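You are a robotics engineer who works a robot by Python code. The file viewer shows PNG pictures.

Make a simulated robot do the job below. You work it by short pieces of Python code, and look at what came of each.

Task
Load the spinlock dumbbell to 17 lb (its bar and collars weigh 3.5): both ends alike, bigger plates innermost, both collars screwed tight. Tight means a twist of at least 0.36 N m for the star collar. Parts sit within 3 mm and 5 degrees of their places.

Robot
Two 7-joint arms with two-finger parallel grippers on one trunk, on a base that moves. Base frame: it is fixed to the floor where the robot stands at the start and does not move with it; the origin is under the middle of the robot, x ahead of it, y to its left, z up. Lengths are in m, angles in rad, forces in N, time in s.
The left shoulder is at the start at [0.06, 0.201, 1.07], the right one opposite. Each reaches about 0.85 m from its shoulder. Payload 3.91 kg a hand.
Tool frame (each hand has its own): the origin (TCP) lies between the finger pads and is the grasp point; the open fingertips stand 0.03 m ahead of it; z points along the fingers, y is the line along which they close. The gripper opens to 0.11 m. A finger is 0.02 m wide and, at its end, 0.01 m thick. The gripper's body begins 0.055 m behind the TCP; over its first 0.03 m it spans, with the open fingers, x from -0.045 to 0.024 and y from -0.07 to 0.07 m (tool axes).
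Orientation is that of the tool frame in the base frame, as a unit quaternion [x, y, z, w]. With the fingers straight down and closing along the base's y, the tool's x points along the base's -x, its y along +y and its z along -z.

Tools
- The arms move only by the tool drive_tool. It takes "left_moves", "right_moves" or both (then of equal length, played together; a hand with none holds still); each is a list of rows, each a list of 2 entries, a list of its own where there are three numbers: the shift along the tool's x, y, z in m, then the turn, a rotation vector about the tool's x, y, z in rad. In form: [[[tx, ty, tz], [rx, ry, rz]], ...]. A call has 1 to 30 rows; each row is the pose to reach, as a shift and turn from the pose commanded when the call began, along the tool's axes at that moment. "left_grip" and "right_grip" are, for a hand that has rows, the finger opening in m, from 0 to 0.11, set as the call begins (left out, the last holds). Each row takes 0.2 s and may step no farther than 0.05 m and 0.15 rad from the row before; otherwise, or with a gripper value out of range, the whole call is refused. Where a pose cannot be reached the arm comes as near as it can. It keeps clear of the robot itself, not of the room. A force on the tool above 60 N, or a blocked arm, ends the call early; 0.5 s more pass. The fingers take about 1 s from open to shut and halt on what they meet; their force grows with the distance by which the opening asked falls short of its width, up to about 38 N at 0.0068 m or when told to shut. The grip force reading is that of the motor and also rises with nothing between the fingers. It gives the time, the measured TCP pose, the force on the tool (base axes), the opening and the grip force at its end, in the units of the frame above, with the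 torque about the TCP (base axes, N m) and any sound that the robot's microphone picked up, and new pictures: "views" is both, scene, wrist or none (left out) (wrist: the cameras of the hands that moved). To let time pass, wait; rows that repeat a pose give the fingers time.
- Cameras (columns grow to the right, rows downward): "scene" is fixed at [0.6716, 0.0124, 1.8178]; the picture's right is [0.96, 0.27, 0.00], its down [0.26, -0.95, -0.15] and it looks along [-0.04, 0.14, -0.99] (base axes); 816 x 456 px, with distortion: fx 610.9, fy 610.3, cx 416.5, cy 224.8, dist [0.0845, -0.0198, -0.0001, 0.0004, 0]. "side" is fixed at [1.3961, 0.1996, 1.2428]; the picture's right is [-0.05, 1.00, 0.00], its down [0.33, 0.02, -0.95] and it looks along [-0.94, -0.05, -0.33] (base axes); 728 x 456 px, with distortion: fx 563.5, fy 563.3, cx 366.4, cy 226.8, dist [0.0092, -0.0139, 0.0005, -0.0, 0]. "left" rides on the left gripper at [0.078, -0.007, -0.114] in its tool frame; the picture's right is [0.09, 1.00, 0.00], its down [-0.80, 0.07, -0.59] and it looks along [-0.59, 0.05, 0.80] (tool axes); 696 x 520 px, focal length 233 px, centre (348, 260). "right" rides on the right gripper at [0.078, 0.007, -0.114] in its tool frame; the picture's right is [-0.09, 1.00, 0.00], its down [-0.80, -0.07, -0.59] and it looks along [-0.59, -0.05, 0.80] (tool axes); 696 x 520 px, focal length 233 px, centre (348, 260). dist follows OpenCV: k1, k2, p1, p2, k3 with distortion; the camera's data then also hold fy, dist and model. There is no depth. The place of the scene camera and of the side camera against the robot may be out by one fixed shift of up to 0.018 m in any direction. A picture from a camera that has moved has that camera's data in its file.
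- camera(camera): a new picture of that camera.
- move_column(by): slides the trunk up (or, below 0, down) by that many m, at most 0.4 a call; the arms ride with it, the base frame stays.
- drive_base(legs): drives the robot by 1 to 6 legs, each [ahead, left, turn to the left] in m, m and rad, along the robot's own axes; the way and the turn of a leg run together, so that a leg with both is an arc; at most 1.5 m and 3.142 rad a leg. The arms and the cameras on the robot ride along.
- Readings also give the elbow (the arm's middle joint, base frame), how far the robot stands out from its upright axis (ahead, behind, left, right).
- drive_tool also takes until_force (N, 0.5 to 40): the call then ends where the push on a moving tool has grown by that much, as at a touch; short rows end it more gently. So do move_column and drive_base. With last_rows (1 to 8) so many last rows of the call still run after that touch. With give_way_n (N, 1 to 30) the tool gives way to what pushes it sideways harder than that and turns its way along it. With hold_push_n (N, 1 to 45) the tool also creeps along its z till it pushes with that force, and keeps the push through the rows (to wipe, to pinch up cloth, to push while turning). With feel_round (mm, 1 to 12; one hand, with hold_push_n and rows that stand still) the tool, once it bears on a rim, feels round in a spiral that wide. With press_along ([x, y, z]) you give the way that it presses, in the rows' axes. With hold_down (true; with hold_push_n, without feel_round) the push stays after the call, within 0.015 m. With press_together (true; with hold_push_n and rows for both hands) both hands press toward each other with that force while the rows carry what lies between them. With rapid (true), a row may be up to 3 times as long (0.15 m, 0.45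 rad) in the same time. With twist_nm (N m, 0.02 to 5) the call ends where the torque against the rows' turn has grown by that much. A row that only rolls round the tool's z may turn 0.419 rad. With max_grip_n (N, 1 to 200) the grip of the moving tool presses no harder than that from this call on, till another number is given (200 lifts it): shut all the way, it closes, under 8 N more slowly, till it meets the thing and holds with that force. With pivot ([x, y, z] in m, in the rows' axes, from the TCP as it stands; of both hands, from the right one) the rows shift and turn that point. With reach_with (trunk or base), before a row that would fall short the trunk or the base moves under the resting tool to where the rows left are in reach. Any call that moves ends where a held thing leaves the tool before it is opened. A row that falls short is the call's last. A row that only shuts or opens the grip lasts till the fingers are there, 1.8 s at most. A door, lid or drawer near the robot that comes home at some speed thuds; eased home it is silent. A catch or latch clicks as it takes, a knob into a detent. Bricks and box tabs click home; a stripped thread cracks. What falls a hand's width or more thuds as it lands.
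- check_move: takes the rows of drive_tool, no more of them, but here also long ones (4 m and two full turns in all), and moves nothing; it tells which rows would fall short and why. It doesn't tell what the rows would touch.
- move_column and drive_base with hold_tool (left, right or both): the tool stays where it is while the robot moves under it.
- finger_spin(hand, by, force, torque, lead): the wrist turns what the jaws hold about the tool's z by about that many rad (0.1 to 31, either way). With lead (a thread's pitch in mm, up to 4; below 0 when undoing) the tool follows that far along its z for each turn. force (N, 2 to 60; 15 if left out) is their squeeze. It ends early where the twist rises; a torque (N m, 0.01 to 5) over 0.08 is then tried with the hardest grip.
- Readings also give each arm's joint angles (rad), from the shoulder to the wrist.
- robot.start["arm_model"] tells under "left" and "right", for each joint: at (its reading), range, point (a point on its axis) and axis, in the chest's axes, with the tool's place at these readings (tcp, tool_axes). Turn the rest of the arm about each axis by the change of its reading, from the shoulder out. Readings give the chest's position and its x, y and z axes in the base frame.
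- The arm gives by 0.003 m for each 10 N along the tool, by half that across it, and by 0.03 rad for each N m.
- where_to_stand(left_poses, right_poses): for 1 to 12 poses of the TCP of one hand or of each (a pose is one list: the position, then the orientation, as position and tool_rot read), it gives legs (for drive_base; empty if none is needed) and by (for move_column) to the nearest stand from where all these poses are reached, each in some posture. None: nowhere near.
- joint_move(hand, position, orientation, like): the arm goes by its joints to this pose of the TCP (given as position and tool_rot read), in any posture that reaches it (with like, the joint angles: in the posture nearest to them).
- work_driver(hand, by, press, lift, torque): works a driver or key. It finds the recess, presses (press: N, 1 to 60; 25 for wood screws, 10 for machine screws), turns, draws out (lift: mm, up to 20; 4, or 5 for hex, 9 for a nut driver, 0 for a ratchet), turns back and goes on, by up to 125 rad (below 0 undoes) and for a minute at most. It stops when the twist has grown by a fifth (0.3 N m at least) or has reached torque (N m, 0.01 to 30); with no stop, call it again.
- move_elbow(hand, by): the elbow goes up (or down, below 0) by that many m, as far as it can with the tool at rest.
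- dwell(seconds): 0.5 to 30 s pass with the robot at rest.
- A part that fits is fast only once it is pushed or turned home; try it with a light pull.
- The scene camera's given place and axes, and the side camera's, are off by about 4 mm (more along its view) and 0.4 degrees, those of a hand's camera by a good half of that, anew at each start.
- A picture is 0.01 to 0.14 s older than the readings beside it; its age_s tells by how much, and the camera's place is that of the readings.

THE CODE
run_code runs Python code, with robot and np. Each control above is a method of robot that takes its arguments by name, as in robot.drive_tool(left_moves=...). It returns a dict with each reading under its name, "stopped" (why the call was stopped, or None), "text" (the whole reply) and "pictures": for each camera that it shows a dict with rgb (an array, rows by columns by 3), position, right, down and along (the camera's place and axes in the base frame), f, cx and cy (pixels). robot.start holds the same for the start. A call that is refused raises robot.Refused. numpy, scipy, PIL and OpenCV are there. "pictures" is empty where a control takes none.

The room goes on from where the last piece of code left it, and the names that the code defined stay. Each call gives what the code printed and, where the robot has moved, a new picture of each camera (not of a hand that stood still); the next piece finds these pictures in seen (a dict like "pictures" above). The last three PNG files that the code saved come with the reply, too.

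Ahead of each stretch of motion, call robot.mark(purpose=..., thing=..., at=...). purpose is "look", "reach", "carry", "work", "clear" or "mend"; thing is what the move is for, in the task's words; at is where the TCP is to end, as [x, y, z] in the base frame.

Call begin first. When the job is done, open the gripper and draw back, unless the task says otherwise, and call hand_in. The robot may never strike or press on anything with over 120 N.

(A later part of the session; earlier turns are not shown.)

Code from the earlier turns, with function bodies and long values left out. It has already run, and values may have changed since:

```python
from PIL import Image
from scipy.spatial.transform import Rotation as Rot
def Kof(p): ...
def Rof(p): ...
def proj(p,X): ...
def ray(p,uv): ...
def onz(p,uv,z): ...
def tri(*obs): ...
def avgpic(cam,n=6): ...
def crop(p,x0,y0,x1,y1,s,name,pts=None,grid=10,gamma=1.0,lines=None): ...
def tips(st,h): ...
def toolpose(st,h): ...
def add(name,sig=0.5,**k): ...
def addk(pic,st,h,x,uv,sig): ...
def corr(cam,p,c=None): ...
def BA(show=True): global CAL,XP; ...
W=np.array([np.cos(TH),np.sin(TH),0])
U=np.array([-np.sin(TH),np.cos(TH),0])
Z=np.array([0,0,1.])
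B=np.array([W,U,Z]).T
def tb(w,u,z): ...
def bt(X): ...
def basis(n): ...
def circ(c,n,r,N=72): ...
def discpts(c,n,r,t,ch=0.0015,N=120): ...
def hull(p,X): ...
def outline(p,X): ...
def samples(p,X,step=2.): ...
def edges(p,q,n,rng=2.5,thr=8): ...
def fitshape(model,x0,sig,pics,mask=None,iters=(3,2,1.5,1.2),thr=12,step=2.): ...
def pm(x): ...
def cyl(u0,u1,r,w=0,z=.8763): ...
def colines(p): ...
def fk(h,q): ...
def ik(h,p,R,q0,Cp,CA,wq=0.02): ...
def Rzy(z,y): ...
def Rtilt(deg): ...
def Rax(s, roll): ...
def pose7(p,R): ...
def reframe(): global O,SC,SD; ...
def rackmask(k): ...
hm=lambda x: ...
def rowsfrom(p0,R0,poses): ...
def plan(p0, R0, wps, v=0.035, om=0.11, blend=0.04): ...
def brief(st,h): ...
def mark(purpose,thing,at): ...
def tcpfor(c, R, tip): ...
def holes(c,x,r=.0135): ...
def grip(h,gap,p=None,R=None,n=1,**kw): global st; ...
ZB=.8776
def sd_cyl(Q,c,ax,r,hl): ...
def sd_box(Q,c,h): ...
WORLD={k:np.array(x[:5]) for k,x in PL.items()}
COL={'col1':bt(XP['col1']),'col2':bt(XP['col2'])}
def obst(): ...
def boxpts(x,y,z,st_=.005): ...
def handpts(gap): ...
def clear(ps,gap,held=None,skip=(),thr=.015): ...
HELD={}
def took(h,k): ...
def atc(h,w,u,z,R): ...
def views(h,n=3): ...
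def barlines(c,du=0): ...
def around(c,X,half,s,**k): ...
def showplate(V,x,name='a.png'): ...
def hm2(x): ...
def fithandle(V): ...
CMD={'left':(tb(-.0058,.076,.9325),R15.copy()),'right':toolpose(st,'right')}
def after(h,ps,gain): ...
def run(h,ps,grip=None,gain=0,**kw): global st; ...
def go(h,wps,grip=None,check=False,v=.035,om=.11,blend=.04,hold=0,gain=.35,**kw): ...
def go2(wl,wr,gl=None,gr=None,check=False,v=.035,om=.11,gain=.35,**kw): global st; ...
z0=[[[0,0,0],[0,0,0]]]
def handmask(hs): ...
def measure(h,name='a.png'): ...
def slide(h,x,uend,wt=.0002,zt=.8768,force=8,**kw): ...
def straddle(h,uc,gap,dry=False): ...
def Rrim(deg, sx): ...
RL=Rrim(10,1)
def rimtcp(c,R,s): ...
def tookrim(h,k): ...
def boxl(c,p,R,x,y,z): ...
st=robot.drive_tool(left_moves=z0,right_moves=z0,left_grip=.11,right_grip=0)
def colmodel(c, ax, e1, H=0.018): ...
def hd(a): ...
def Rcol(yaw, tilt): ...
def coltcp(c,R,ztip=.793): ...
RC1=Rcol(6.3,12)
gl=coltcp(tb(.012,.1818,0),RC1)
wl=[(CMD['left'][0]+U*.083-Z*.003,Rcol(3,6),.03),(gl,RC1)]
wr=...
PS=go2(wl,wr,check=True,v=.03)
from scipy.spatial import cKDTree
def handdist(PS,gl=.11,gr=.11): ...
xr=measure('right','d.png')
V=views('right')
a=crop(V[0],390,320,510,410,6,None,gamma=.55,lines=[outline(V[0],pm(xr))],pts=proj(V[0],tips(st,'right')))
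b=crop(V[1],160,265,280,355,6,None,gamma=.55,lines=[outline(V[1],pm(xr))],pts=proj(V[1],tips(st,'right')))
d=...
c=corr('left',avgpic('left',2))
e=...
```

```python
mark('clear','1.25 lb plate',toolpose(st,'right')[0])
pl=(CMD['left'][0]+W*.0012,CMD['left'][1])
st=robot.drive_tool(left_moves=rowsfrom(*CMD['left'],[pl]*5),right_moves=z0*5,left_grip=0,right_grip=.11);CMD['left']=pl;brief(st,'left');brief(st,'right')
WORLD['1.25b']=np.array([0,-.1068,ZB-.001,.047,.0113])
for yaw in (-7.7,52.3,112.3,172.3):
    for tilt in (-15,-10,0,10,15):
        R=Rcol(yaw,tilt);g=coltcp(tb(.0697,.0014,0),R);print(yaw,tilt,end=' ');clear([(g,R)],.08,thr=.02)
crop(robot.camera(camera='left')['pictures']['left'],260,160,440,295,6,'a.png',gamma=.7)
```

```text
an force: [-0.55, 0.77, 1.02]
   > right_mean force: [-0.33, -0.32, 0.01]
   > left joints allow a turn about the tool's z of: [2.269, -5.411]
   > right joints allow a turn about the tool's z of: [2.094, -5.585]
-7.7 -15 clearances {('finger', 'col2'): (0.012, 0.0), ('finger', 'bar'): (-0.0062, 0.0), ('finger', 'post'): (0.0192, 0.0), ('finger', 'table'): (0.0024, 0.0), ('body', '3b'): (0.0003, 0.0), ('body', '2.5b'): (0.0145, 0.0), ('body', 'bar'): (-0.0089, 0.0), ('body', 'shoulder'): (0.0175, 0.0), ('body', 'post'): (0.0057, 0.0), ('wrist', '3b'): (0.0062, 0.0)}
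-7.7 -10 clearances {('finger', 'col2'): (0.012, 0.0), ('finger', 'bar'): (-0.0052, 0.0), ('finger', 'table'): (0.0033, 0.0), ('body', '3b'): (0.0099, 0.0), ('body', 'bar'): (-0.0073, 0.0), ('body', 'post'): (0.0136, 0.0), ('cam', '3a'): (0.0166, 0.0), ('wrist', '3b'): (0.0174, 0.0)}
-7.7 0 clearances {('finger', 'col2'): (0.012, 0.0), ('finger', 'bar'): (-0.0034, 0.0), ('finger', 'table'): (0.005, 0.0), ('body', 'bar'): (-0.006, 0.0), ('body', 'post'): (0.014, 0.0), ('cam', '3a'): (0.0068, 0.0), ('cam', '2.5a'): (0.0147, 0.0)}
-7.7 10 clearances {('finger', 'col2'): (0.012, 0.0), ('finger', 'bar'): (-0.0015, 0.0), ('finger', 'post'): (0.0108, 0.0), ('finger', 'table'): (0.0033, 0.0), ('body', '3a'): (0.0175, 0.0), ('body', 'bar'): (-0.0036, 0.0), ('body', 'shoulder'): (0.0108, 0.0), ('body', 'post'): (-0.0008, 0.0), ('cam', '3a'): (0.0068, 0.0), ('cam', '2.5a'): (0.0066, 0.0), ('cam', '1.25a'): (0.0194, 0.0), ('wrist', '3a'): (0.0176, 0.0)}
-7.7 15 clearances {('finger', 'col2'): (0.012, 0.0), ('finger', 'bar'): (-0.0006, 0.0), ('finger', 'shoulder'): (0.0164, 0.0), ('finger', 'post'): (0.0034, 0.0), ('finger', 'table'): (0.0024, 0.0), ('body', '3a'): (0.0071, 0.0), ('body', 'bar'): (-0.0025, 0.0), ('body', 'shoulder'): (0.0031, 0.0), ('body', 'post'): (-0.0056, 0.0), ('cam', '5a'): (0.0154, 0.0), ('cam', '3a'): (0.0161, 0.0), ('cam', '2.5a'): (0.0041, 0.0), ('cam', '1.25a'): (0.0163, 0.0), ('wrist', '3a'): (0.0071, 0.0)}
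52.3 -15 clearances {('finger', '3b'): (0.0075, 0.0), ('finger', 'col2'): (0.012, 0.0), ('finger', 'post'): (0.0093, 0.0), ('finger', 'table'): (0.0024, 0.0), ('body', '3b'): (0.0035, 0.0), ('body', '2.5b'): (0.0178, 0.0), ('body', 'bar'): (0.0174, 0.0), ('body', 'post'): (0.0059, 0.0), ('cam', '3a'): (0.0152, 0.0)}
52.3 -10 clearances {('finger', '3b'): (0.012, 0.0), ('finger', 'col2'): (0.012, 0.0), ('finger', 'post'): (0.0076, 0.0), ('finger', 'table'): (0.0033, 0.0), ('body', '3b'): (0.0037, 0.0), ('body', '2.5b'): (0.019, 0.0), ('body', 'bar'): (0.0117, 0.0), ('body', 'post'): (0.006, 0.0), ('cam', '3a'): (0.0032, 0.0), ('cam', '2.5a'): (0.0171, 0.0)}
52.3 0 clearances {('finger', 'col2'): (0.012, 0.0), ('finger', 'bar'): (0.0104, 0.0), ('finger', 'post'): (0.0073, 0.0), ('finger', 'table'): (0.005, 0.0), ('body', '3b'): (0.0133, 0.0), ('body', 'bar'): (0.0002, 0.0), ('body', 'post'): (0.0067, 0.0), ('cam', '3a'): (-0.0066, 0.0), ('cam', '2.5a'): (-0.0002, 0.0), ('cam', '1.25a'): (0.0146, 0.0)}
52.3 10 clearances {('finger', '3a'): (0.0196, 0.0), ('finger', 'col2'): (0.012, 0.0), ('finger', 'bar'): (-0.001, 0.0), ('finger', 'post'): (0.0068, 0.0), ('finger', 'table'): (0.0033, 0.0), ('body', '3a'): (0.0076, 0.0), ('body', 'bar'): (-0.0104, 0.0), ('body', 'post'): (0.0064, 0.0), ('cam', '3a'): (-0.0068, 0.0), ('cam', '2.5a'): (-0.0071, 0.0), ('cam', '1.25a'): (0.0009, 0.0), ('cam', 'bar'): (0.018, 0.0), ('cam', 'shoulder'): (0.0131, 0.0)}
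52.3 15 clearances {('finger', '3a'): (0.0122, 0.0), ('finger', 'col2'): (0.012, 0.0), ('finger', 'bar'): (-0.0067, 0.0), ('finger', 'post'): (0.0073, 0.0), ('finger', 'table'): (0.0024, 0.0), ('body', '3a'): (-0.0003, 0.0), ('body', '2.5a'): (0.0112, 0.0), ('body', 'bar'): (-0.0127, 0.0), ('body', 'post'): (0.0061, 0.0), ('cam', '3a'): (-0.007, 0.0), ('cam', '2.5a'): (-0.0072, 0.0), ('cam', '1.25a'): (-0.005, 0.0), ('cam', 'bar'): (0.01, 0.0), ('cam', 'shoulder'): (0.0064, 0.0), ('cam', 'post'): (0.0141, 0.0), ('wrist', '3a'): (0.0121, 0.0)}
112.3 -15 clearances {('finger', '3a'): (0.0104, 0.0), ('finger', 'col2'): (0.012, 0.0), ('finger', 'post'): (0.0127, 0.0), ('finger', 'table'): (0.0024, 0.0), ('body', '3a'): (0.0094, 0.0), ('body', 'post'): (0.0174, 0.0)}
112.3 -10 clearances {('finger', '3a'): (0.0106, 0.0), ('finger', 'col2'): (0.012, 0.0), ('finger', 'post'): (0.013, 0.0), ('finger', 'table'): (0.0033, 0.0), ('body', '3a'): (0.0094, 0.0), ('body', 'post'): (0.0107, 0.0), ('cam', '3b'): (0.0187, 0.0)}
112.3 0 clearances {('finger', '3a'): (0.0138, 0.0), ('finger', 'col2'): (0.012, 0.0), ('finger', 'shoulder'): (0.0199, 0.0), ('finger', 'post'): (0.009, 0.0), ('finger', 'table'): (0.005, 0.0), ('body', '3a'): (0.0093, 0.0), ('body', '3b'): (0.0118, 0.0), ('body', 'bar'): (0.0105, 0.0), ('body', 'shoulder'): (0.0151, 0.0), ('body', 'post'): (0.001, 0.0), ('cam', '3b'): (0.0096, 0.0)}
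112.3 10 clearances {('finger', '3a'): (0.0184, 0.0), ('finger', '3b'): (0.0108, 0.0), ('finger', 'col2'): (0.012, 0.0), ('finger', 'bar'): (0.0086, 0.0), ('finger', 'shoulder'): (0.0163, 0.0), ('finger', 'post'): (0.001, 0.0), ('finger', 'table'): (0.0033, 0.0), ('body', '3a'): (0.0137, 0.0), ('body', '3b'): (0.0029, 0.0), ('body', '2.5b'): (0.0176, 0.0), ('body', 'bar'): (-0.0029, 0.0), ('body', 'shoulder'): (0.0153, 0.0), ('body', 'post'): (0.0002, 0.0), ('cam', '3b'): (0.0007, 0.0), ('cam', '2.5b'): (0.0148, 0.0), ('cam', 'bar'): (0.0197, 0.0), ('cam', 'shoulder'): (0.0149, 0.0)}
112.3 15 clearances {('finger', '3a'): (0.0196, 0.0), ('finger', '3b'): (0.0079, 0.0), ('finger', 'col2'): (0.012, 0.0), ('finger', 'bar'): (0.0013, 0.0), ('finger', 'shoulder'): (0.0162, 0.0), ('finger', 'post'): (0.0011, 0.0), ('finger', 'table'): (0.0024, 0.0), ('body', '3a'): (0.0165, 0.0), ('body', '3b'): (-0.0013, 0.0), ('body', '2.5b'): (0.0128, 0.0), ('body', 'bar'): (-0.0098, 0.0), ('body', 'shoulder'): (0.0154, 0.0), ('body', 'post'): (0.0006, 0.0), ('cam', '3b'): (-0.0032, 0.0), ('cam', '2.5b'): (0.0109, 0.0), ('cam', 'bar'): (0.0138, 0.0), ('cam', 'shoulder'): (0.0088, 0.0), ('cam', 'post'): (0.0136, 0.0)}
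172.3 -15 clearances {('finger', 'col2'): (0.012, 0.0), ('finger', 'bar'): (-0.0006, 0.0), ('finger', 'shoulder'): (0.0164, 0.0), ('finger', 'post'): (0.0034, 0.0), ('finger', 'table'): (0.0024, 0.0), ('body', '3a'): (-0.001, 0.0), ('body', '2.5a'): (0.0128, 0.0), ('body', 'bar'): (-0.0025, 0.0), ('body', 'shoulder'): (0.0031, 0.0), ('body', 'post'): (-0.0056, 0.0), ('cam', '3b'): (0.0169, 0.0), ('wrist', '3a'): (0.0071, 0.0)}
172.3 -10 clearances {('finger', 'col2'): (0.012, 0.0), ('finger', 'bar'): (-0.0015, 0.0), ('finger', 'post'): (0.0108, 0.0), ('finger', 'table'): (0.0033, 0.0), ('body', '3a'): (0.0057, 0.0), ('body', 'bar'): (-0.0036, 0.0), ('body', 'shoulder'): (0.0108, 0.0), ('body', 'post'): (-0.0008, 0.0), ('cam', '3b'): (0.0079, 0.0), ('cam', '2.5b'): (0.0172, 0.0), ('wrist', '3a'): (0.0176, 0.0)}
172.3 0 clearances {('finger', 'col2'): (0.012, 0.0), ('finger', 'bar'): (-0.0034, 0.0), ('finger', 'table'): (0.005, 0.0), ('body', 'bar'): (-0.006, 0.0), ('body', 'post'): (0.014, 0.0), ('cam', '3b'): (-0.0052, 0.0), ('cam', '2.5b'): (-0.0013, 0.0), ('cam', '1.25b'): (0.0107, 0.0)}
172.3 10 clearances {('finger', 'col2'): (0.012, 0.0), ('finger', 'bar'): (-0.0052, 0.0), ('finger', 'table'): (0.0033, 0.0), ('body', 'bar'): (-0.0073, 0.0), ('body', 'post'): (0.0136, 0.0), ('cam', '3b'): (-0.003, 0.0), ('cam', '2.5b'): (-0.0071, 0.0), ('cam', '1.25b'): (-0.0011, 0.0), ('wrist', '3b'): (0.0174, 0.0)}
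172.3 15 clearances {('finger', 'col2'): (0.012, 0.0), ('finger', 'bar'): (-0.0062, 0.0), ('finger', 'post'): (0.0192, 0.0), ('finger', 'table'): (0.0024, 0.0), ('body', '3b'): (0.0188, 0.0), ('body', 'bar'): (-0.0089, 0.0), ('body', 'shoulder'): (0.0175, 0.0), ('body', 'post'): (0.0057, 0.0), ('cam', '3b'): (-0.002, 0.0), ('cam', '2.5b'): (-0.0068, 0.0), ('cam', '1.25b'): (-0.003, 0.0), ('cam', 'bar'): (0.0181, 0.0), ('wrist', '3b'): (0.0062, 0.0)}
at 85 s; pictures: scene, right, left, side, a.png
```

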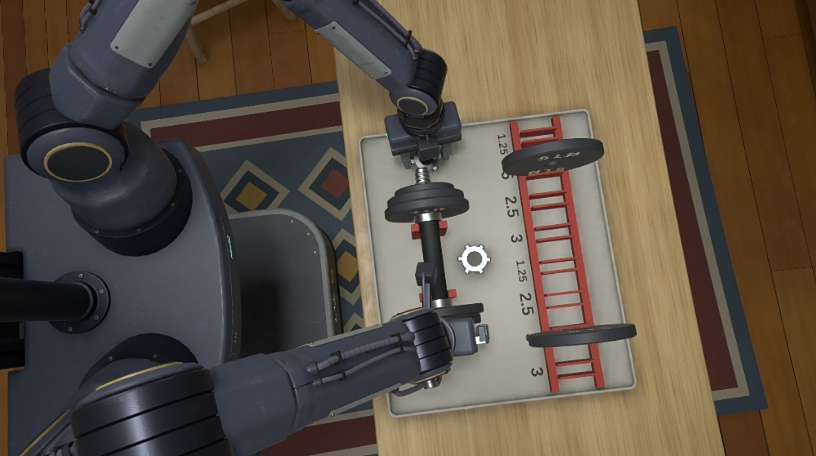

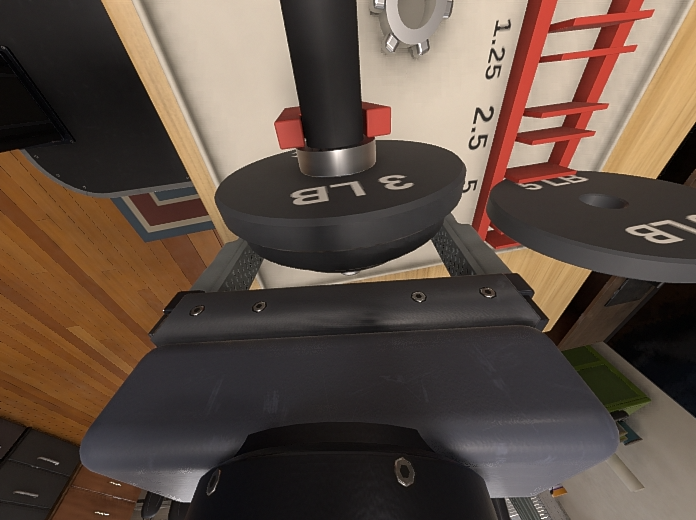

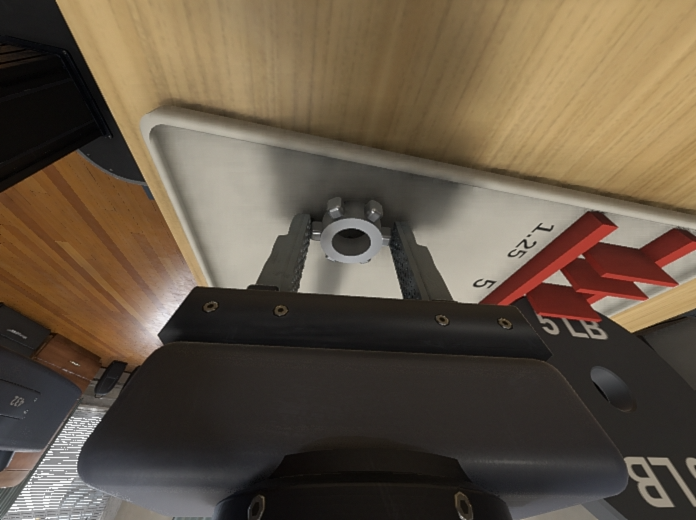

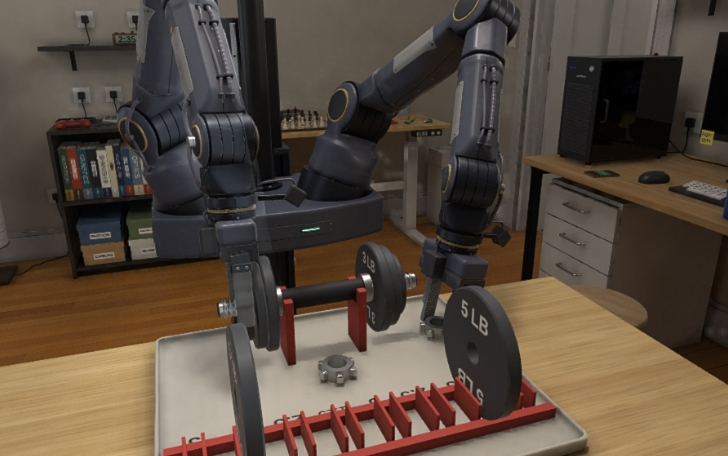

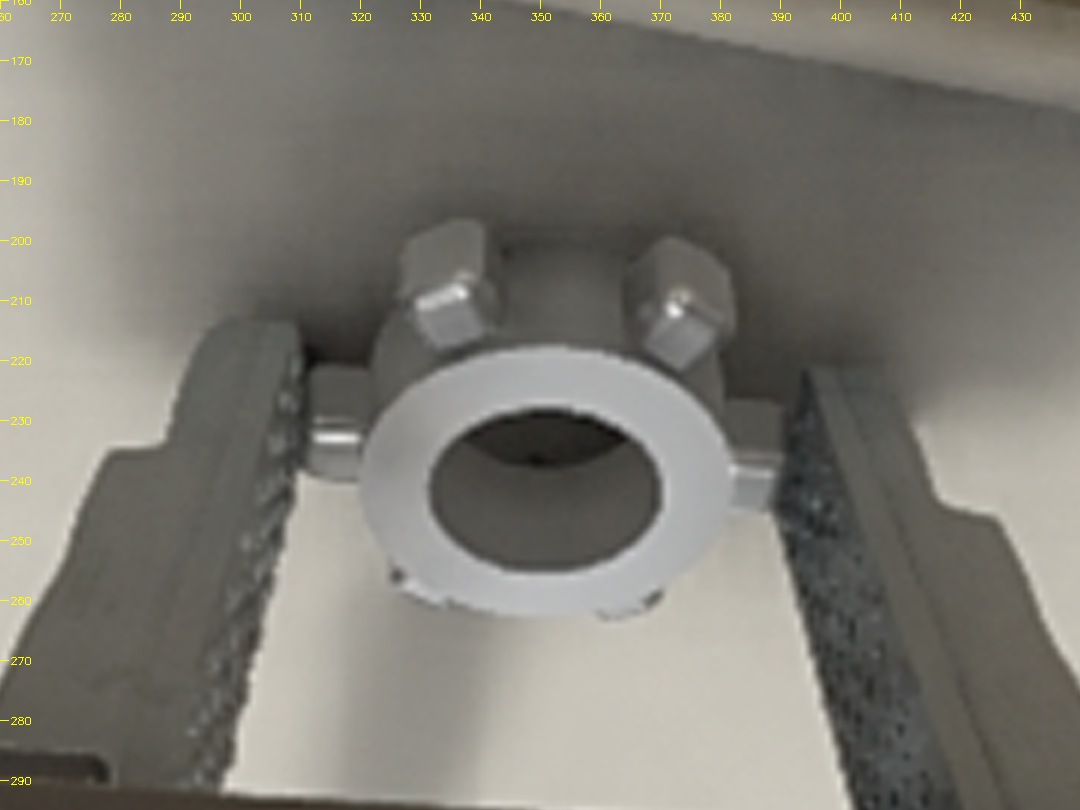

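```python
brief(st,'left');brief(st,'right')
HC=.018
def tookcol(h,k,ctop):
    p,R=toolpose(st,h);Rn=CMD[h][1];COL.pop(k,None);c=R.T@(ctop-p);print('in hand',c);c[1]=0
    n=Rn.T@Z;n[1]=0;n/=np.linalg.norm(n)
    HELD[h]=dict(k=k,c=c,n=n,pts=np.vstack([circ(c-n*a,n,r,36) for a in(0,.009,HC) for r in(.0128,.02,.027)]))
tookcol('left','col1',tb(.012,.1815,.8063))
def colpose(h,uface,roll,w=0,z=None):
    # pose that puts the held collar's leading face at |u|=uface on the bar axis
    s=1 if h=='left' else -1;H=HELD[h]
    Rc=Rzy(-H['n'],[0,1,0])
    R=Rax(s,roll)@Rc.T
    return tb(w,s*(uface+HC),ZB-.0003 if z is None else z)-R@H['c'],R
pl,Rl=colpose('left',.156,-100)
from scipy.spatial.transform import Slerp
def mid(Ra,Rb,t): return Ra@Rot.from_rotvec(t*Rot.from_matrix(Ra.T@Rb).as_rotvec()).as_matrix()
p0,R0_=CMD['left']
wl=[(p0+Z*.045+U*.012,mid(R0_,Rl,.05),.025),(pl+U*.012+Z*.012,mid(R0_,Rl,.7),.04),(pl,Rl)]
RC2=Rcol(112.3,-12);g2=coltcp(tb(.0697,.0018,0),RC2)
pr,Rr=CMD['right']
pre=g2+Z*.135+W*.03
wr=[(pr+Z*.10-U*.012,Rr,.03),(pr+Z*.135+U*.04+W*.06,mid(Rr,RC2,.45),.05),(pre,RC2)]
PS=go2(wl,wr,check=True,v=.034,om=.125)
clear(PS['left'],.054,HELD['left']['pts']);clear(PS['right'],.11);handdist(PS)
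clear(plan(pre,RC2,[(g2+Z*.03+W*.004,RC2),(g2,RC2)],v=.02),.076)
Cp=np.array(st['chest position']);CA=np.array(st['chest axes']).T
for h in PS:
    q=np.array(st[h+'_joint angles'])
    for i,(p,R) in enumerate(PS[h]+([(g2,RC2)] if h=='right' else [colpose('left',.145,r) for r in range(-100,101,25)])):
        q,e,er=ik(h,p,R,q,Cp,CA,wq=.002)
        if i%5==0 or i>=len(PS[h]):print(q.round(2),round(e,4),bt(Cp+CA@fk(h,q)[2][3]).round(2))
```

```text
left t 85.3 stop: None | tcp [0.0118 0.1888 0.8216] z [ 0.0306 -0.206  -0.9781] y [0.9937 0.1118 0.0075]
   F [0.7 0.9 1.3] T [ 0.007 -0.035  0.02 ] gap 0.0555 grip 37.7 q [0.269, 0.874, 0.237, 1.677, -0.56, 0.63, -1.124] elbow [-0.18  0.34  1.25]
   > left_mean force: [-0.55, 0.77, 1.02]
   > right_mean force: [-0.33, -0.32, 0.01]
   > left joints allow a turn about the tool's z of: [2.269, -5.411]
   > right joints allow a turn about the tool's z of: [2.094, -5.585]
right t 85.3 stop: None | tcp [-0.0024 -0.1137  0.899 ] z [ 0.168  -0.0079 -0.9858] y [ 0.9858 -0.0042  0.168 ]
   F [ 0.   0.  -0.3] T [-0.008 -0.018  0.01 ] gap 0.1098 grip 0.0 q [-0.649, 0.806, -0.562, 1.819, 0.019, 0.515, 1.784] elbow [-0.23 -0.14  1.34]
   > left_mean force: [-0.55, 0.77, 1.02]
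   > right_mean force: [-0.33, -0.32, 0.01]
   > left joints allow a turn about the tool's z of: [2.269, -5.411]
   > right joints allow a turn about the tool's z of: [2.094, -5.585]
in hand [-0.0039 -0.0007  0.0165]
21 every row is in reach
clearances {('finger', 'table'): (0.0125, 0.0), ('body', 'bar'): (0.014, 0.0), ('held', 'table'): (0.0107, 0.0), ('held', 'bar'): (0.0071, 9.0)}
clearances {('finger', '3b'): (0.014, 0.0), ('finger', '2.5b'): (-0.0005, 0.0), ('finger', '1.25b'): (0.0041, 0.5)}
hands [0.184, 0.198, 0.22, 0.24, 0.247, 0.251, 0.25, 0.233, 0.218, 0.203, 0.188, 0.172, 0.158, 0.145, 0.135, 0.125, 0.117, 0.111, 0.108, 0.107, 0.106]
clearances {('finger', '3a'): (0.012, 9.0), ('body', '3a'): (0.009, 9.0), ('finger', 'col2'): (0.0096, 7.0), ('finger', 'table'): (0.0029, 9.0), ('finger', 'post'): (0.014, 9.0), ('body', 'post'): (0.0133, 9.0)}
[ 0.27  0.83  0.26  1.7  -0.55  0.64 -1.13] 0.0 [-0.18  0.35  1.26]
[ 0.75  0.82  0.7   1.79 -0.45  0.57 -1.73] 0.0 [-0.24  0.45  1.22]
[ 1.14  1.2   1.14  1.7  -0.49  0.79 -2.29] 0.0 [-0.29  0.52  1.08]
[ 1.17  1.6   1.38  1.44 -0.51  1.24 -2.76] 0.0 [-0.29  0.5   0.95]
[ 1.04  1.86  1.61  1.18 -0.6   1.62 -3.  ] 0.0 [-0.26  0.44  0.88]
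[ 1.04  1.86  1.59  1.2  -0.6   1.59 -3.  ] 0.0 [-0.26  0.44  0.88]
[ 0.99  2.06  2.02  1.32 -1.04  1.75 -3.  ] 0.0165 [-0.26  0.39  0.83]
[ 1.01  2.06  2.09  1.56 -1.23  1.7  -3.  ] 0.0449 [-0.26  0.39  0.83]
[ 1.06  2.06  2.07  1.86 -1.45  1.56 -3.  ] 0.0699 [-0.28  0.4   0.83]
[ 0.76  1.06  0.47  1.51 -2.61 -1.17 -2.34] 0.0 [-0.21  0.46  1.15]
[ 0.86  1.08  0.57  1.58 -2.63 -1.05 -2.78] 0.0 [-0.23  0.48  1.14]
[ 1.05  1.21  0.84  1.62 -2.86 -0.93 -3.  ] 0.0047 [-0.26  0.51  1.08]
[ 1.03  1.16  0.88  1.62 -2.86 -0.91 -3.  ] 0.0373 [-0.26  0.51  1.1 ]
[ 1.    1.09  0.92  1.65 -2.86 -0.84 -3.  ] 0.0694 [-0.26  0.5   1.13]
[-0.66  0.75 -0.58  1.84  0.02  0.53  1.76] 0.0 [-0.24 -0.14  1.35]
[-0.68  0.61 -0.56  1.63 -0.02  0.92  1.48] 0.0 [-0.27 -0.17  1.37]
[-0.53  0.76 -0.36  1.28 -0.03  1.22  0.93] 0.0 [-0.22 -0.16  1.34]
[-0.45  1.01 -0.21  0.98 -0.1   1.41  0.41] 0.0 [-0.16 -0.14  1.28]
[-0.44  1.21 -0.16  0.7  -0.16  1.56  0.03] 0.0 [-0.13 -0.1   1.23]
[-0.41  1.32 -0.17  0.95 -0.17  1.21  0.07] 0.0 [-0.12 -0.1   1.19]
at 85 s; pictures: scene, side
```

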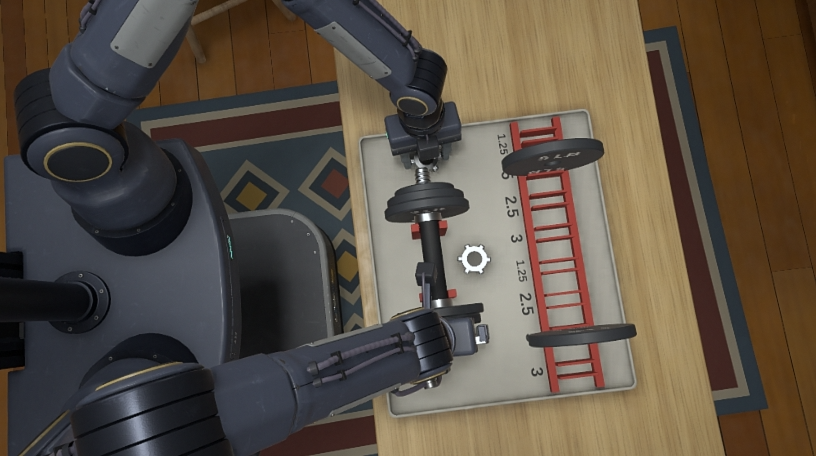

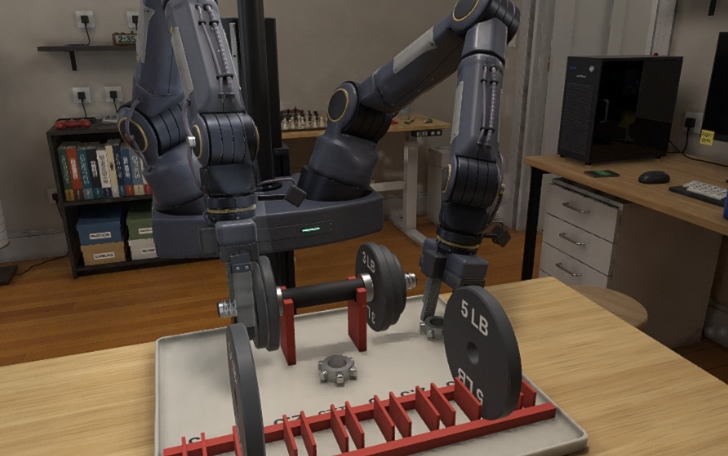

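```python
def ease(n):
    i=np.arange(n);wt=np.minimum(1,np.minimum((i+1)/2.5,(n-i)/2.5));return np.cumsum(wt)/wt.sum()
def sstep(t): t=np.clip(t,0,1);return t*t*(3-2*t)
def swingpose(h,cen,pitch,roll):
    # collar top-face centre at cen; pitch 0: collar axis vertical, 90: along the bar
    s=1 if h=='left' else -1;H=HELD[h];Rc=Rzy(-H['n'],[0,1,0])
    R=Rot.from_rotvec(W*s*np.radians(90-pitch)).as_matrix()@Rax(s,roll)@Rc.T
    return cen-R@H['c'],R
p0,R0_=CMD['left'];c0=bt(p0+R0_@HELD['left']['c'])
r0=min(np.arange(150,220,.1),key=lambda r:Rot.from_matrix(swingpose('left',tb(*c0),0,r)[1].T@R0_).magnitude());print(r0,c0)
from scipy.interpolate import PchipInterpolator as PI
cen=PI([0,.12,.3,.6,.85,1],[c0,[.012,.197,.86],[.008,.205,.895],[.003,.20,.897],[0,.186,.883],[0,.156+HC,ZB-.0003]])
def lp(t): return swingpose('left',tb(*cen(t)),90*sstep((t-.15)/.85),r0+(-110-r0)*t)
n1,n2=23,22
LP1=[lp(.52*t) for t in ease(n1)];LP2=[lp(.52+.48*t) for t in ease(n2)]
def steps(p0,ps):
    a=[p0]+ps;return max(np.linalg.norm(x[0]-y[0]) for x,y in zip(a,a[1:])),max(Rot.from_matrix(x[1].T@y[1]).magnitude() for x,y in zip(a,a[1:]))
print(steps(CMD['left'],LP1),steps(LP1[-1],LP2))
ST1=[colpose('left',.145,r) for r in range(-110,111,20)]
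clear(LP1+LP2,.0555,HELD['left']['pts']);clear(ST1,.0555)
RC2=Rcol(109,-4);g2=coltcp(tb(.0697,.0018,0),RC2,.7925)-RC2[:,0]*.003
clear([(g2,RC2)],.076,thr=.02)
def iktrace(h,ps,every=4):
    Cp=np.array(st['chest position']);CA=np.array(st['chest axes']).T;q=np.array(st[h+'_joint angles'])
    for i,(p,R) in enumerate(ps):
        q,e,er=ik(h,p,R,q,Cp,CA,wq=.002)
        if i%every==0 or i==len(ps)-1:print(i,q.round(2),round(e,4),bt(Cp+CA@fk(h,q)[2][3]).round(2))
iktrace('left',LP1+LP2+ST1)
print(robot.check_move(left_moves=rowsfrom(*CMD['left'],LP1))['text'])
```

```text
173.69999999999865 [0.0135 0.1797 0.8071]
(np.float64(0.012600879800579704), 0.13620505771479577) (np.float64(0.0031572853701963386), 0.13348145658593943)
clearances {('finger', 'table'): (0.0082, 0.0), ('body', 'bar'): (0.0093, 0.0), ('held', 'table'): (0.0063, 0.0), ('held', 'bar'): (0.01, 44.0), ('body', 'table'): (0.0126, 44.0)}
clearances {('body', 'table'): (0.0118, 11.0)}
clearances {('finger', '3a'): (0.0132, 0.0), ('finger', 'col2'): (0.0097, 0.0), ('finger', 'post'): (0.0175, 0.0), ('finger', 'table'): (0.0036, 0.0), ('body', '3a'): (0.0104, 0.0), ('body', '3b'): (0.0167, 0.0), ('body', 'shoulder'): (0.0183, 0.0), ('body', 'post'): (0.0083, 0.0), ('cam', '3b'): (0.0192, 0.0)}
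0 [ 0.24  0.84  0.22  1.7  -0.55  0.63 -1.06] 0.0 [-0.17  0.34  1.26]
4 [ 0.13  0.69  0.1   1.8  -0.45  0.56 -0.66] 0.0 [-0.21  0.33  1.3 ]
8 [-0.05  0.6  -0.09  1.86 -0.39  0.51 -0.2 ] 0.0 [-0.23  0.3   1.33]
12 [-0.15  0.56 -0.21  1.89 -0.25  0.49  0.17] 0.0 [-0.24  0.28  1.34]
16 [-0.12  0.56 -0.23  1.87 -0.02  0.52  0.44] 0.0 [-0.24  0.29  1.34]
20 [-0.01  0.58 -0.2   1.8   0.25  0.66  0.64] 0.0 [-0.23  0.31  1.33]
24 [ 0.06  0.62 -0.19  1.73  0.39  0.8   0.78] 0.0 [-0.22  0.32  1.32]
28 [ 0.17  0.72 -0.19  1.6   0.58  1.07  1.04] 0.0 [-0.2   0.33  1.29]
32 [ 0.29  0.88 -0.16  1.45  0.7   1.34  1.37] 0.0 [-0.17  0.35  1.24]
36 [ 0.4   1.04 -0.07  1.31  0.76  1.55  1.76] 0.0 [-0.15  0.37  1.19]
40 [0.49 1.18 0.04 1.2  0.78 1.69 2.2 ] 0.0 [-0.14  0.39  1.13]
44 [0.53 1.25 0.1  1.17 0.79 1.72 2.57] 0.0 [-0.14  0.4   1.11]
48 [0.63 1.14 0.33 1.32 0.56 1.43 1.65] 0.0 [-0.17  0.43  1.13]
52 [0.96 1.14 0.72 1.59 0.37 0.99 0.37] 0.0 [-0.24  0.49  1.11]
56 [ 1.21  1.5   1.05  1.57  0.08  0.98 -0.87] 0.0 [-0.3   0.51  0.98]
every row is in reach
at 85 s; pictures: scene, side
```

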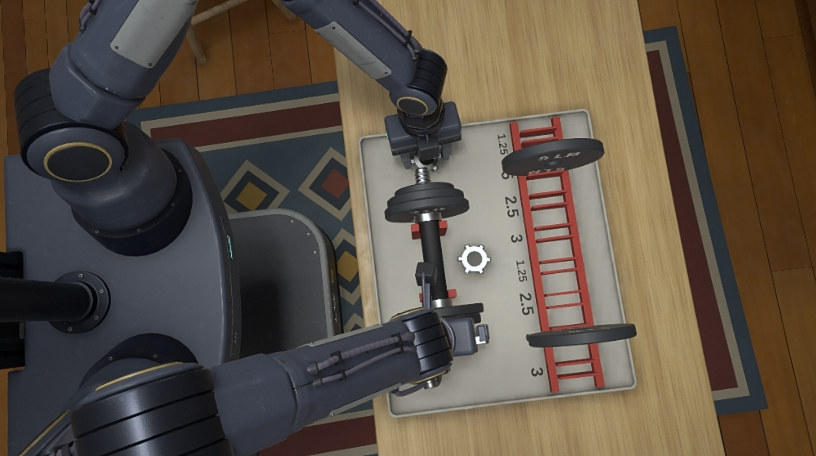

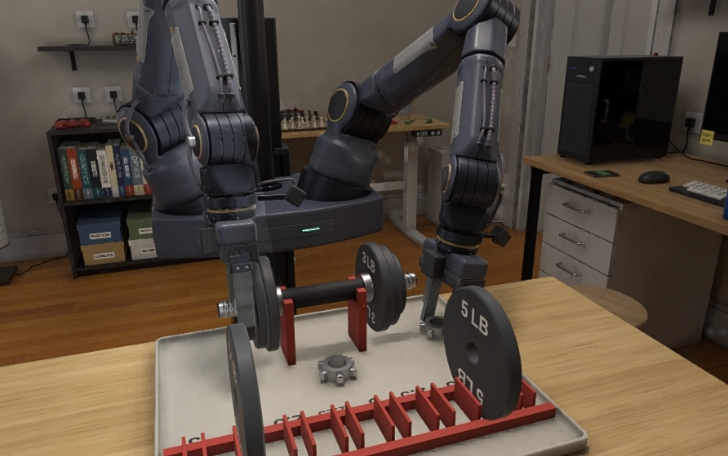

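```python
def plann(p0,R0_,w,n,v=.04,om=.13):
    f=1
    while len(ps:=plan(p0,R0_,w,v*f,om*f))<n:f*=.99
    assert len(ps)==n,len(ps)
    return ps
pr,Rr=CMD['right'];pre=g2+Z*.14+W*.03-U*.004
RP1=plann(pr,Rr,[(pr+Z*.01-U*.006,Rr,.005),(pr+Z*.10-U*.012,Rr,.03),(pr+Z*.135+U*.03+W*.06,mid(Rr,RC2,.45),.05),(pre,RC2)],n1)
RP2=plann(pre,RC2,[(g2+Z*.03+W*.005,RC2),(g2,RC2)],n2)
clear(RP1,.11);clear(RP2[:5],.11);clear(RP2,.076)
handdist({'left':LP1+LP2,'right':RP1+RP2},.056,.11)
print(robot.check_move(left_moves=rowsfrom(*CMD['left'],LP1),right_moves=rowsfrom(*CMD['right'],RP1))['text'])
```

```text
clearances {('finger', '2.5b'): (0.0034, 0.0), ('finger', '1.25b'): (0.0039, 0.5)}
clearances {('finger', '3a'): (0.0149, 4.0)}
clearances {('body', '3a'): (0.0104, 21.0), ('finger', 'col2'): (0.0095, 17.5), ('finger', '3a'): (0.0132, 21.0), ('body', 'post'): (0.0083, 21.0), ('finger', 'table'): (0.0036, 21.0)}
hands [0.185, 0.191, 0.199, 0.204, 0.199, 0.192, 0.186, 0.181, 0.178, 0.177, 0.178, 0.179, 0.179, 0.174, 0.166, 0.159, 0.15, 0.141, 0.134, 0.13, 0.128, 0.125, 0.124, 0.124, 0.123, 0.123, 0.123, 0.124, 0.124, 0.123, 0.123, 0.122, 0.121, 0.119, 0.117, 0.115, 0.113, 0.11, 0.107, 0.104, 0.101, 0.099, 0.096, 0.094, 0.093]
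every row is in reach
at 85 s; pictures: scene, side
```

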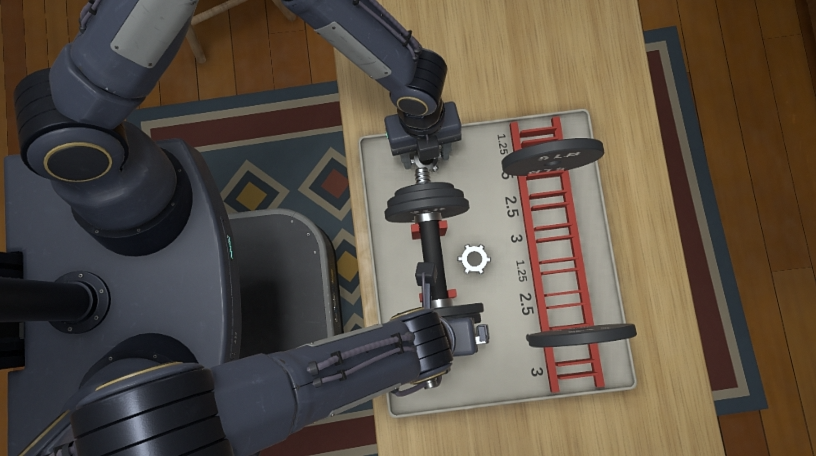

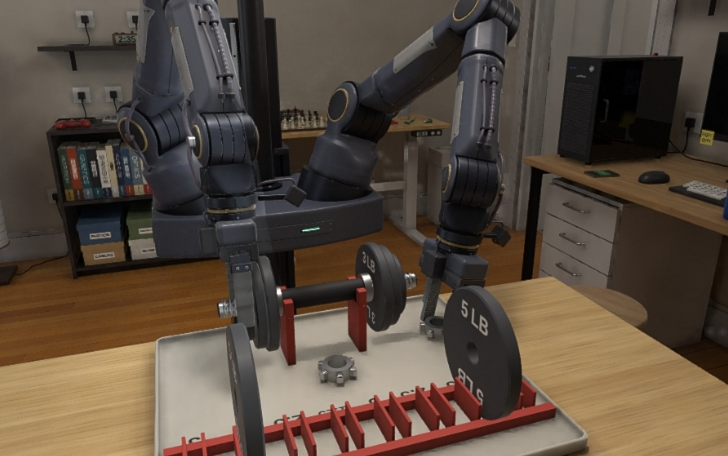

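```python
def rowsfrom(p0,R0,poses):
    out=[];prev=np.zeros(3)
    for p,R in poses:
        v=Rot.from_matrix(R0.T@R).as_rotvec();a=np.linalg.norm(v)
        if a>1e-6:
            v2=v*(a-2*np.pi)/a
            if np.linalg.norm(v2-prev)<np.linalg.norm(v-prev):v=v2
        prev=v;out.append([[float(x) for x in R0.T@(p-p0)],[float(x) for x in v]])
    return out
def run2(PL_,PR_,gl=None,gr=None,gain=.3,**kw):
    global st
    A={'left_moves':rowsfrom(*CMD['left'],PL_),'right_moves':rowsfrom(*CMD['right'],PR_)}
    if gl is not None:A['left_grip']=gl
    if gr is not None:A['right_grip']=gr
    st=robot.drive_tool(**A,**kw)
    for h,ps in(('left',PL_),('right',PR_)): brief(st,h);after(h,ps,gain)
Lg=robot.camera(camera='left')['pictures']['left']
mark('carry','star collar (left hand); right hand reaches the other',LP2[-1][0])
run2(LP1,RP1)
```

```text
left t 90.4 stop: None | tcp [0.0005 0.2072 0.9129] z [ 0.091  -0.4372 -0.8948] y [-0.8977  0.353  -0.2638]
   F [ 1.3  0.1 -1.6] T [ 0.042 -0.028 -0.04 ] gap 0.0555 grip 38.2 q [0.059, 0.62, -0.183, 1.747, 0.337, 0.738, 0.675] elbow [-0.23  0.31  1.32]
   > left joints allow a turn about the tool's z of: [4.712, -2.793]
   > right joints allow a turn about the tool's z of: [3.142, -3.316]
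   meas-cmd [-0.0004  0.0014 -0.0002] [-0.0089  0.0007  0.0001]
right t 90.4 stop: None | tcp [ 0.104  -0.0002  0.9629] z [-0.0647 -0.022  -0.9977] y [-0.3242  0.946   0.0002]
   F [ 0.1 -0.1  0.7] T [-0.026 -0.011  0.   ] gap 0.1098 grip 0.1 q [-0.435, 1.115, -0.099, 0.885, -0.236, 1.349, 0.14] elbow [-0.15 -0.13  1.25]
   > left joints allow a turn about the tool's z of: [4.712, -2.793]
   > right joints allow a turn about the tool's z of: [3.142, -3.316]
   meas-cmd [-0.0002  0.0004  0.0007] [ 0.0006 -0.0013 -0.0015]
at 90 s; pictures: scene, right, left, side
```

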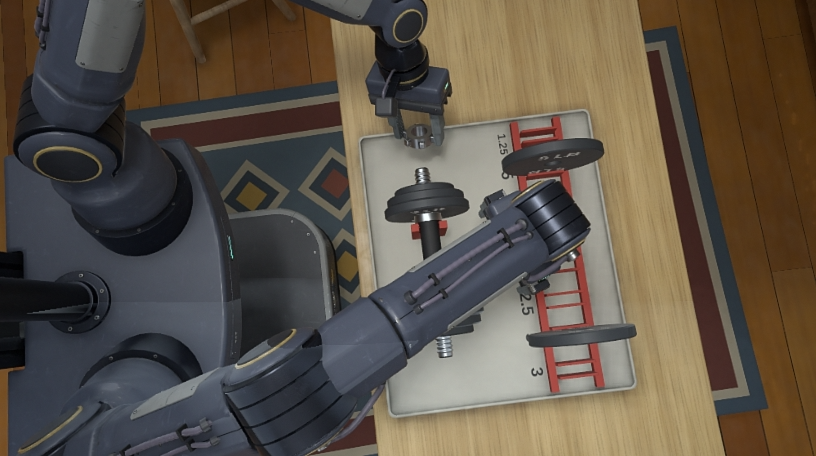

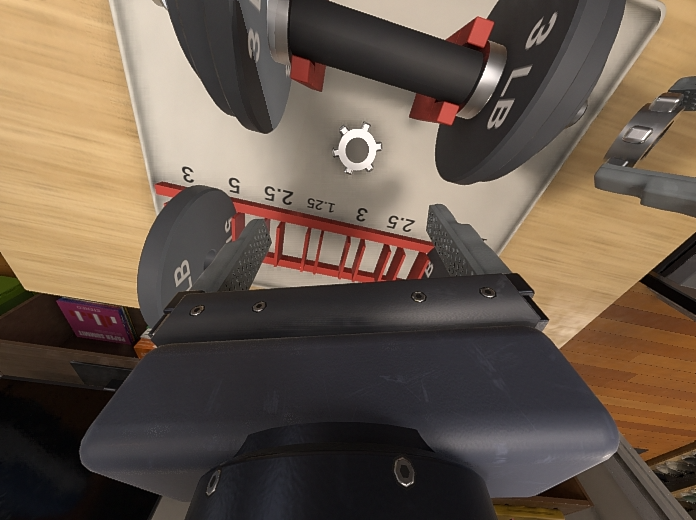

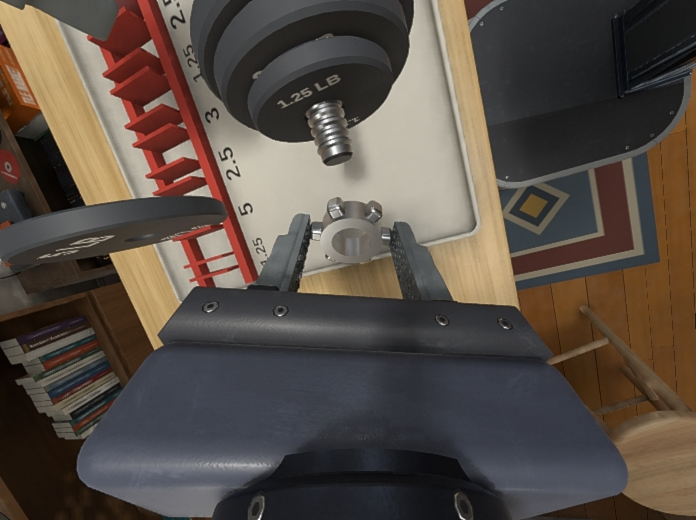

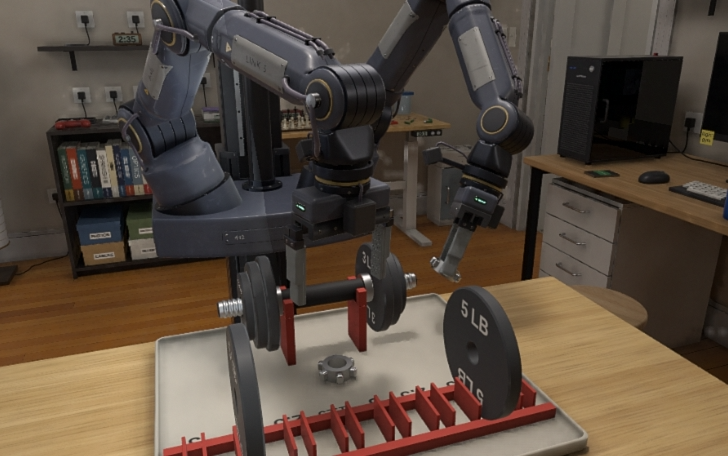

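```python
c=corr('right',seen['right'])
gimg=c['rgb'][125:172,335:380].astype(float).mean(2)
from scipy import ndimage as ndi
lab,n=ndi.label(gimg<170);k=lab[24,22];yy,xx=np.nonzero(lab==k);uv=(xx.mean()+335,yy.mean()+125);print(uv,len(xx),bt(onz(c,uv,.8063)))
crop(c,320,110,395,185,10,'a.png',lines=[proj(c,l) for l in colmodel(XP['col2'],Z,hd(-7.7))])
print(robot.check_move(left_moves=rowsfrom(*CMD['left'],LP2),right_moves=rowsfrom(*CMD['right'],RP2))['text'])
```

```text
(np.float64(356.6715789473684), np.float64(149.87157894736842)) 475 [0.071  0.0006 0.8063]
every row is in reach
at 90 s; pictures: scene, side, a.png
```

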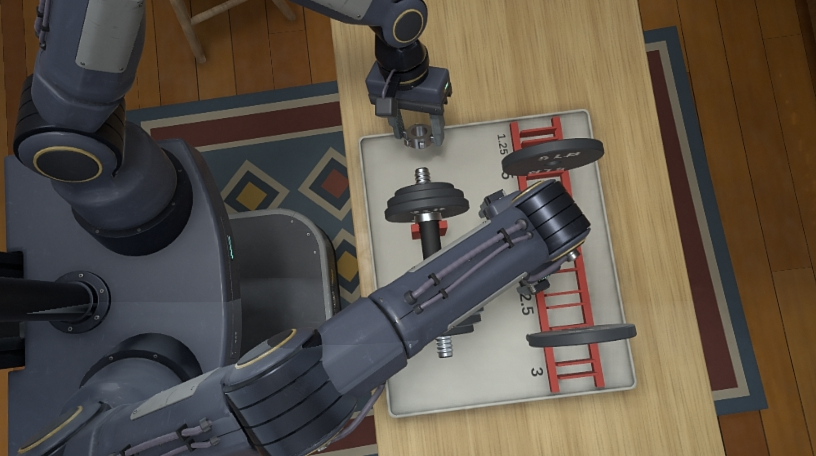

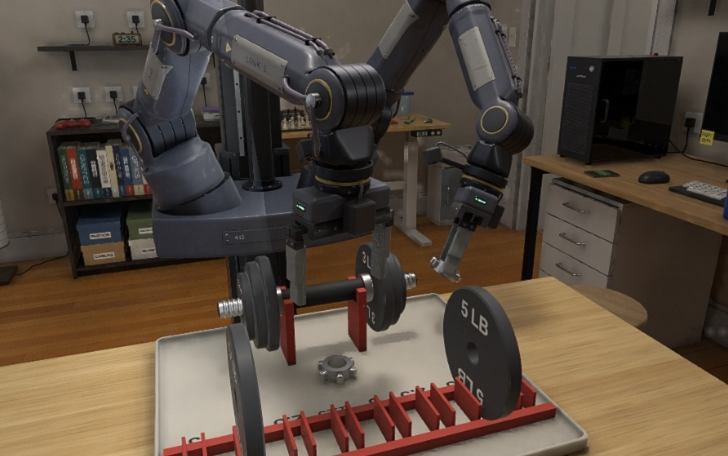

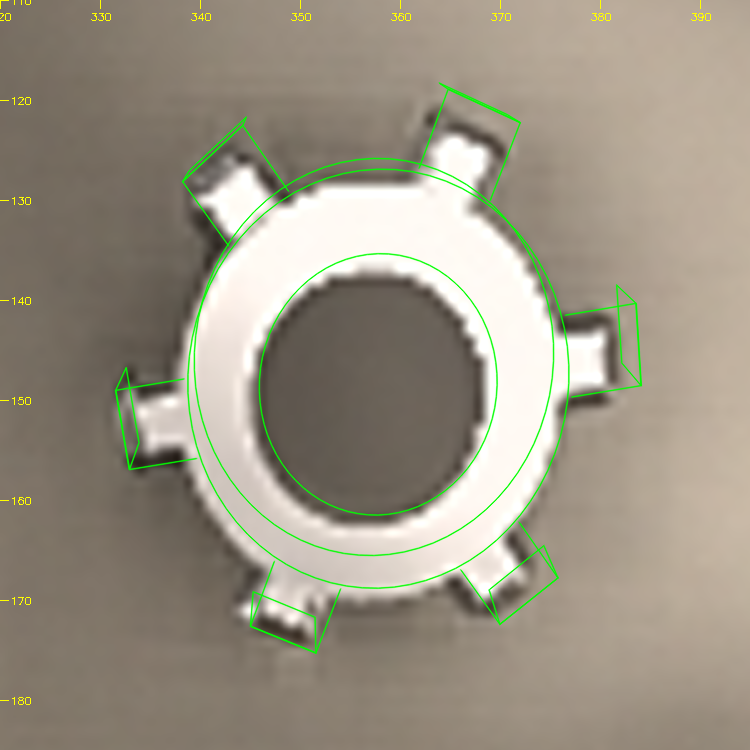

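```python
run2(LP2,RP2,gr=.076)
def showcol(h,name='a.png',d=np.zeros(3)):
    V=views(h);p,R=toolpose(st,h);H=HELD[h];ct=p+R@H['c']+B@d;ax=R@H['n']
    print(h,'collar outer face',bt(ct),'axis',B.T@ax)
    o=[];o2=[]
    for c,half,s in zip(V,(30,30,60),(11,11,5.5)):
        L=[proj(c,l) for l in colmodel(ct,ax,R[:,1])[:3]]+barlines(c)[3:]
        o.append(around(c,ct-ax*.015,half,s,gamma=.7,lines=L,pts=proj(c,tips(st,h))));o2.append(around(c,ct-ax*.015,half,s,gamma=.7))
    Image.fromarray(np.vstack([np.hstack(o),np.hstack(o2)])).save(name);return V
V=showcol('left')
```

```text
left t 95.2 stop: None | tcp [0.0057 0.1901 0.8763] z [-0.1969 -0.978   0.0687] y [ 0.3432 -0.0031  0.9393]
   F [ 0.5  0.2 -0.6] T [ 0.024 -0.021  0.02 ] gap 0.0555 grip 38.0 q [0.407, 1.283, -0.15, 1.124, 0.97, 1.85, 2.492] elbow [-0.13  0.36  1.12]
   > left joints allow a turn about the tool's z of: [6.283, -0.524]
   > right joints allow a turn about the tool's z of: [3.316, -3.491]
   meas-cmd [-0.0011  0.0008  0.0015] [ 0.0025  0.0012 -0.002 ]
right t 95.2 stop: None | tcp [0.0748 0.0028 0.822 ] z [-0.0647 -0.022  -0.9977] y [-0.3224  0.9466  0.0001]
   F [ 0.6 -0.2 -0.1] T [ 0.018 -0.008 -0.02 ] gap 0.0755 grip 0.0 q [-0.4, 1.26, -0.119, 1.089, -0.255, 1.002, 0.194] elbow [-0.13 -0.12  1.21]
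   > left joints allow a turn about the tool's z of: [6.283, -0.524]
   > right joints allow a turn about the tool's z of: [3.316, -3.491]
   meas-cmd [ 0.0007 -0.0005 -0.0002] [ 0.0005 -0.0013 -0.0033]
left collar outer face [-0.0012  0.1748  0.8788] axis [0.002  1.     0.0025]
at 95 s; pictures: scene, right, left, side, a.png
```

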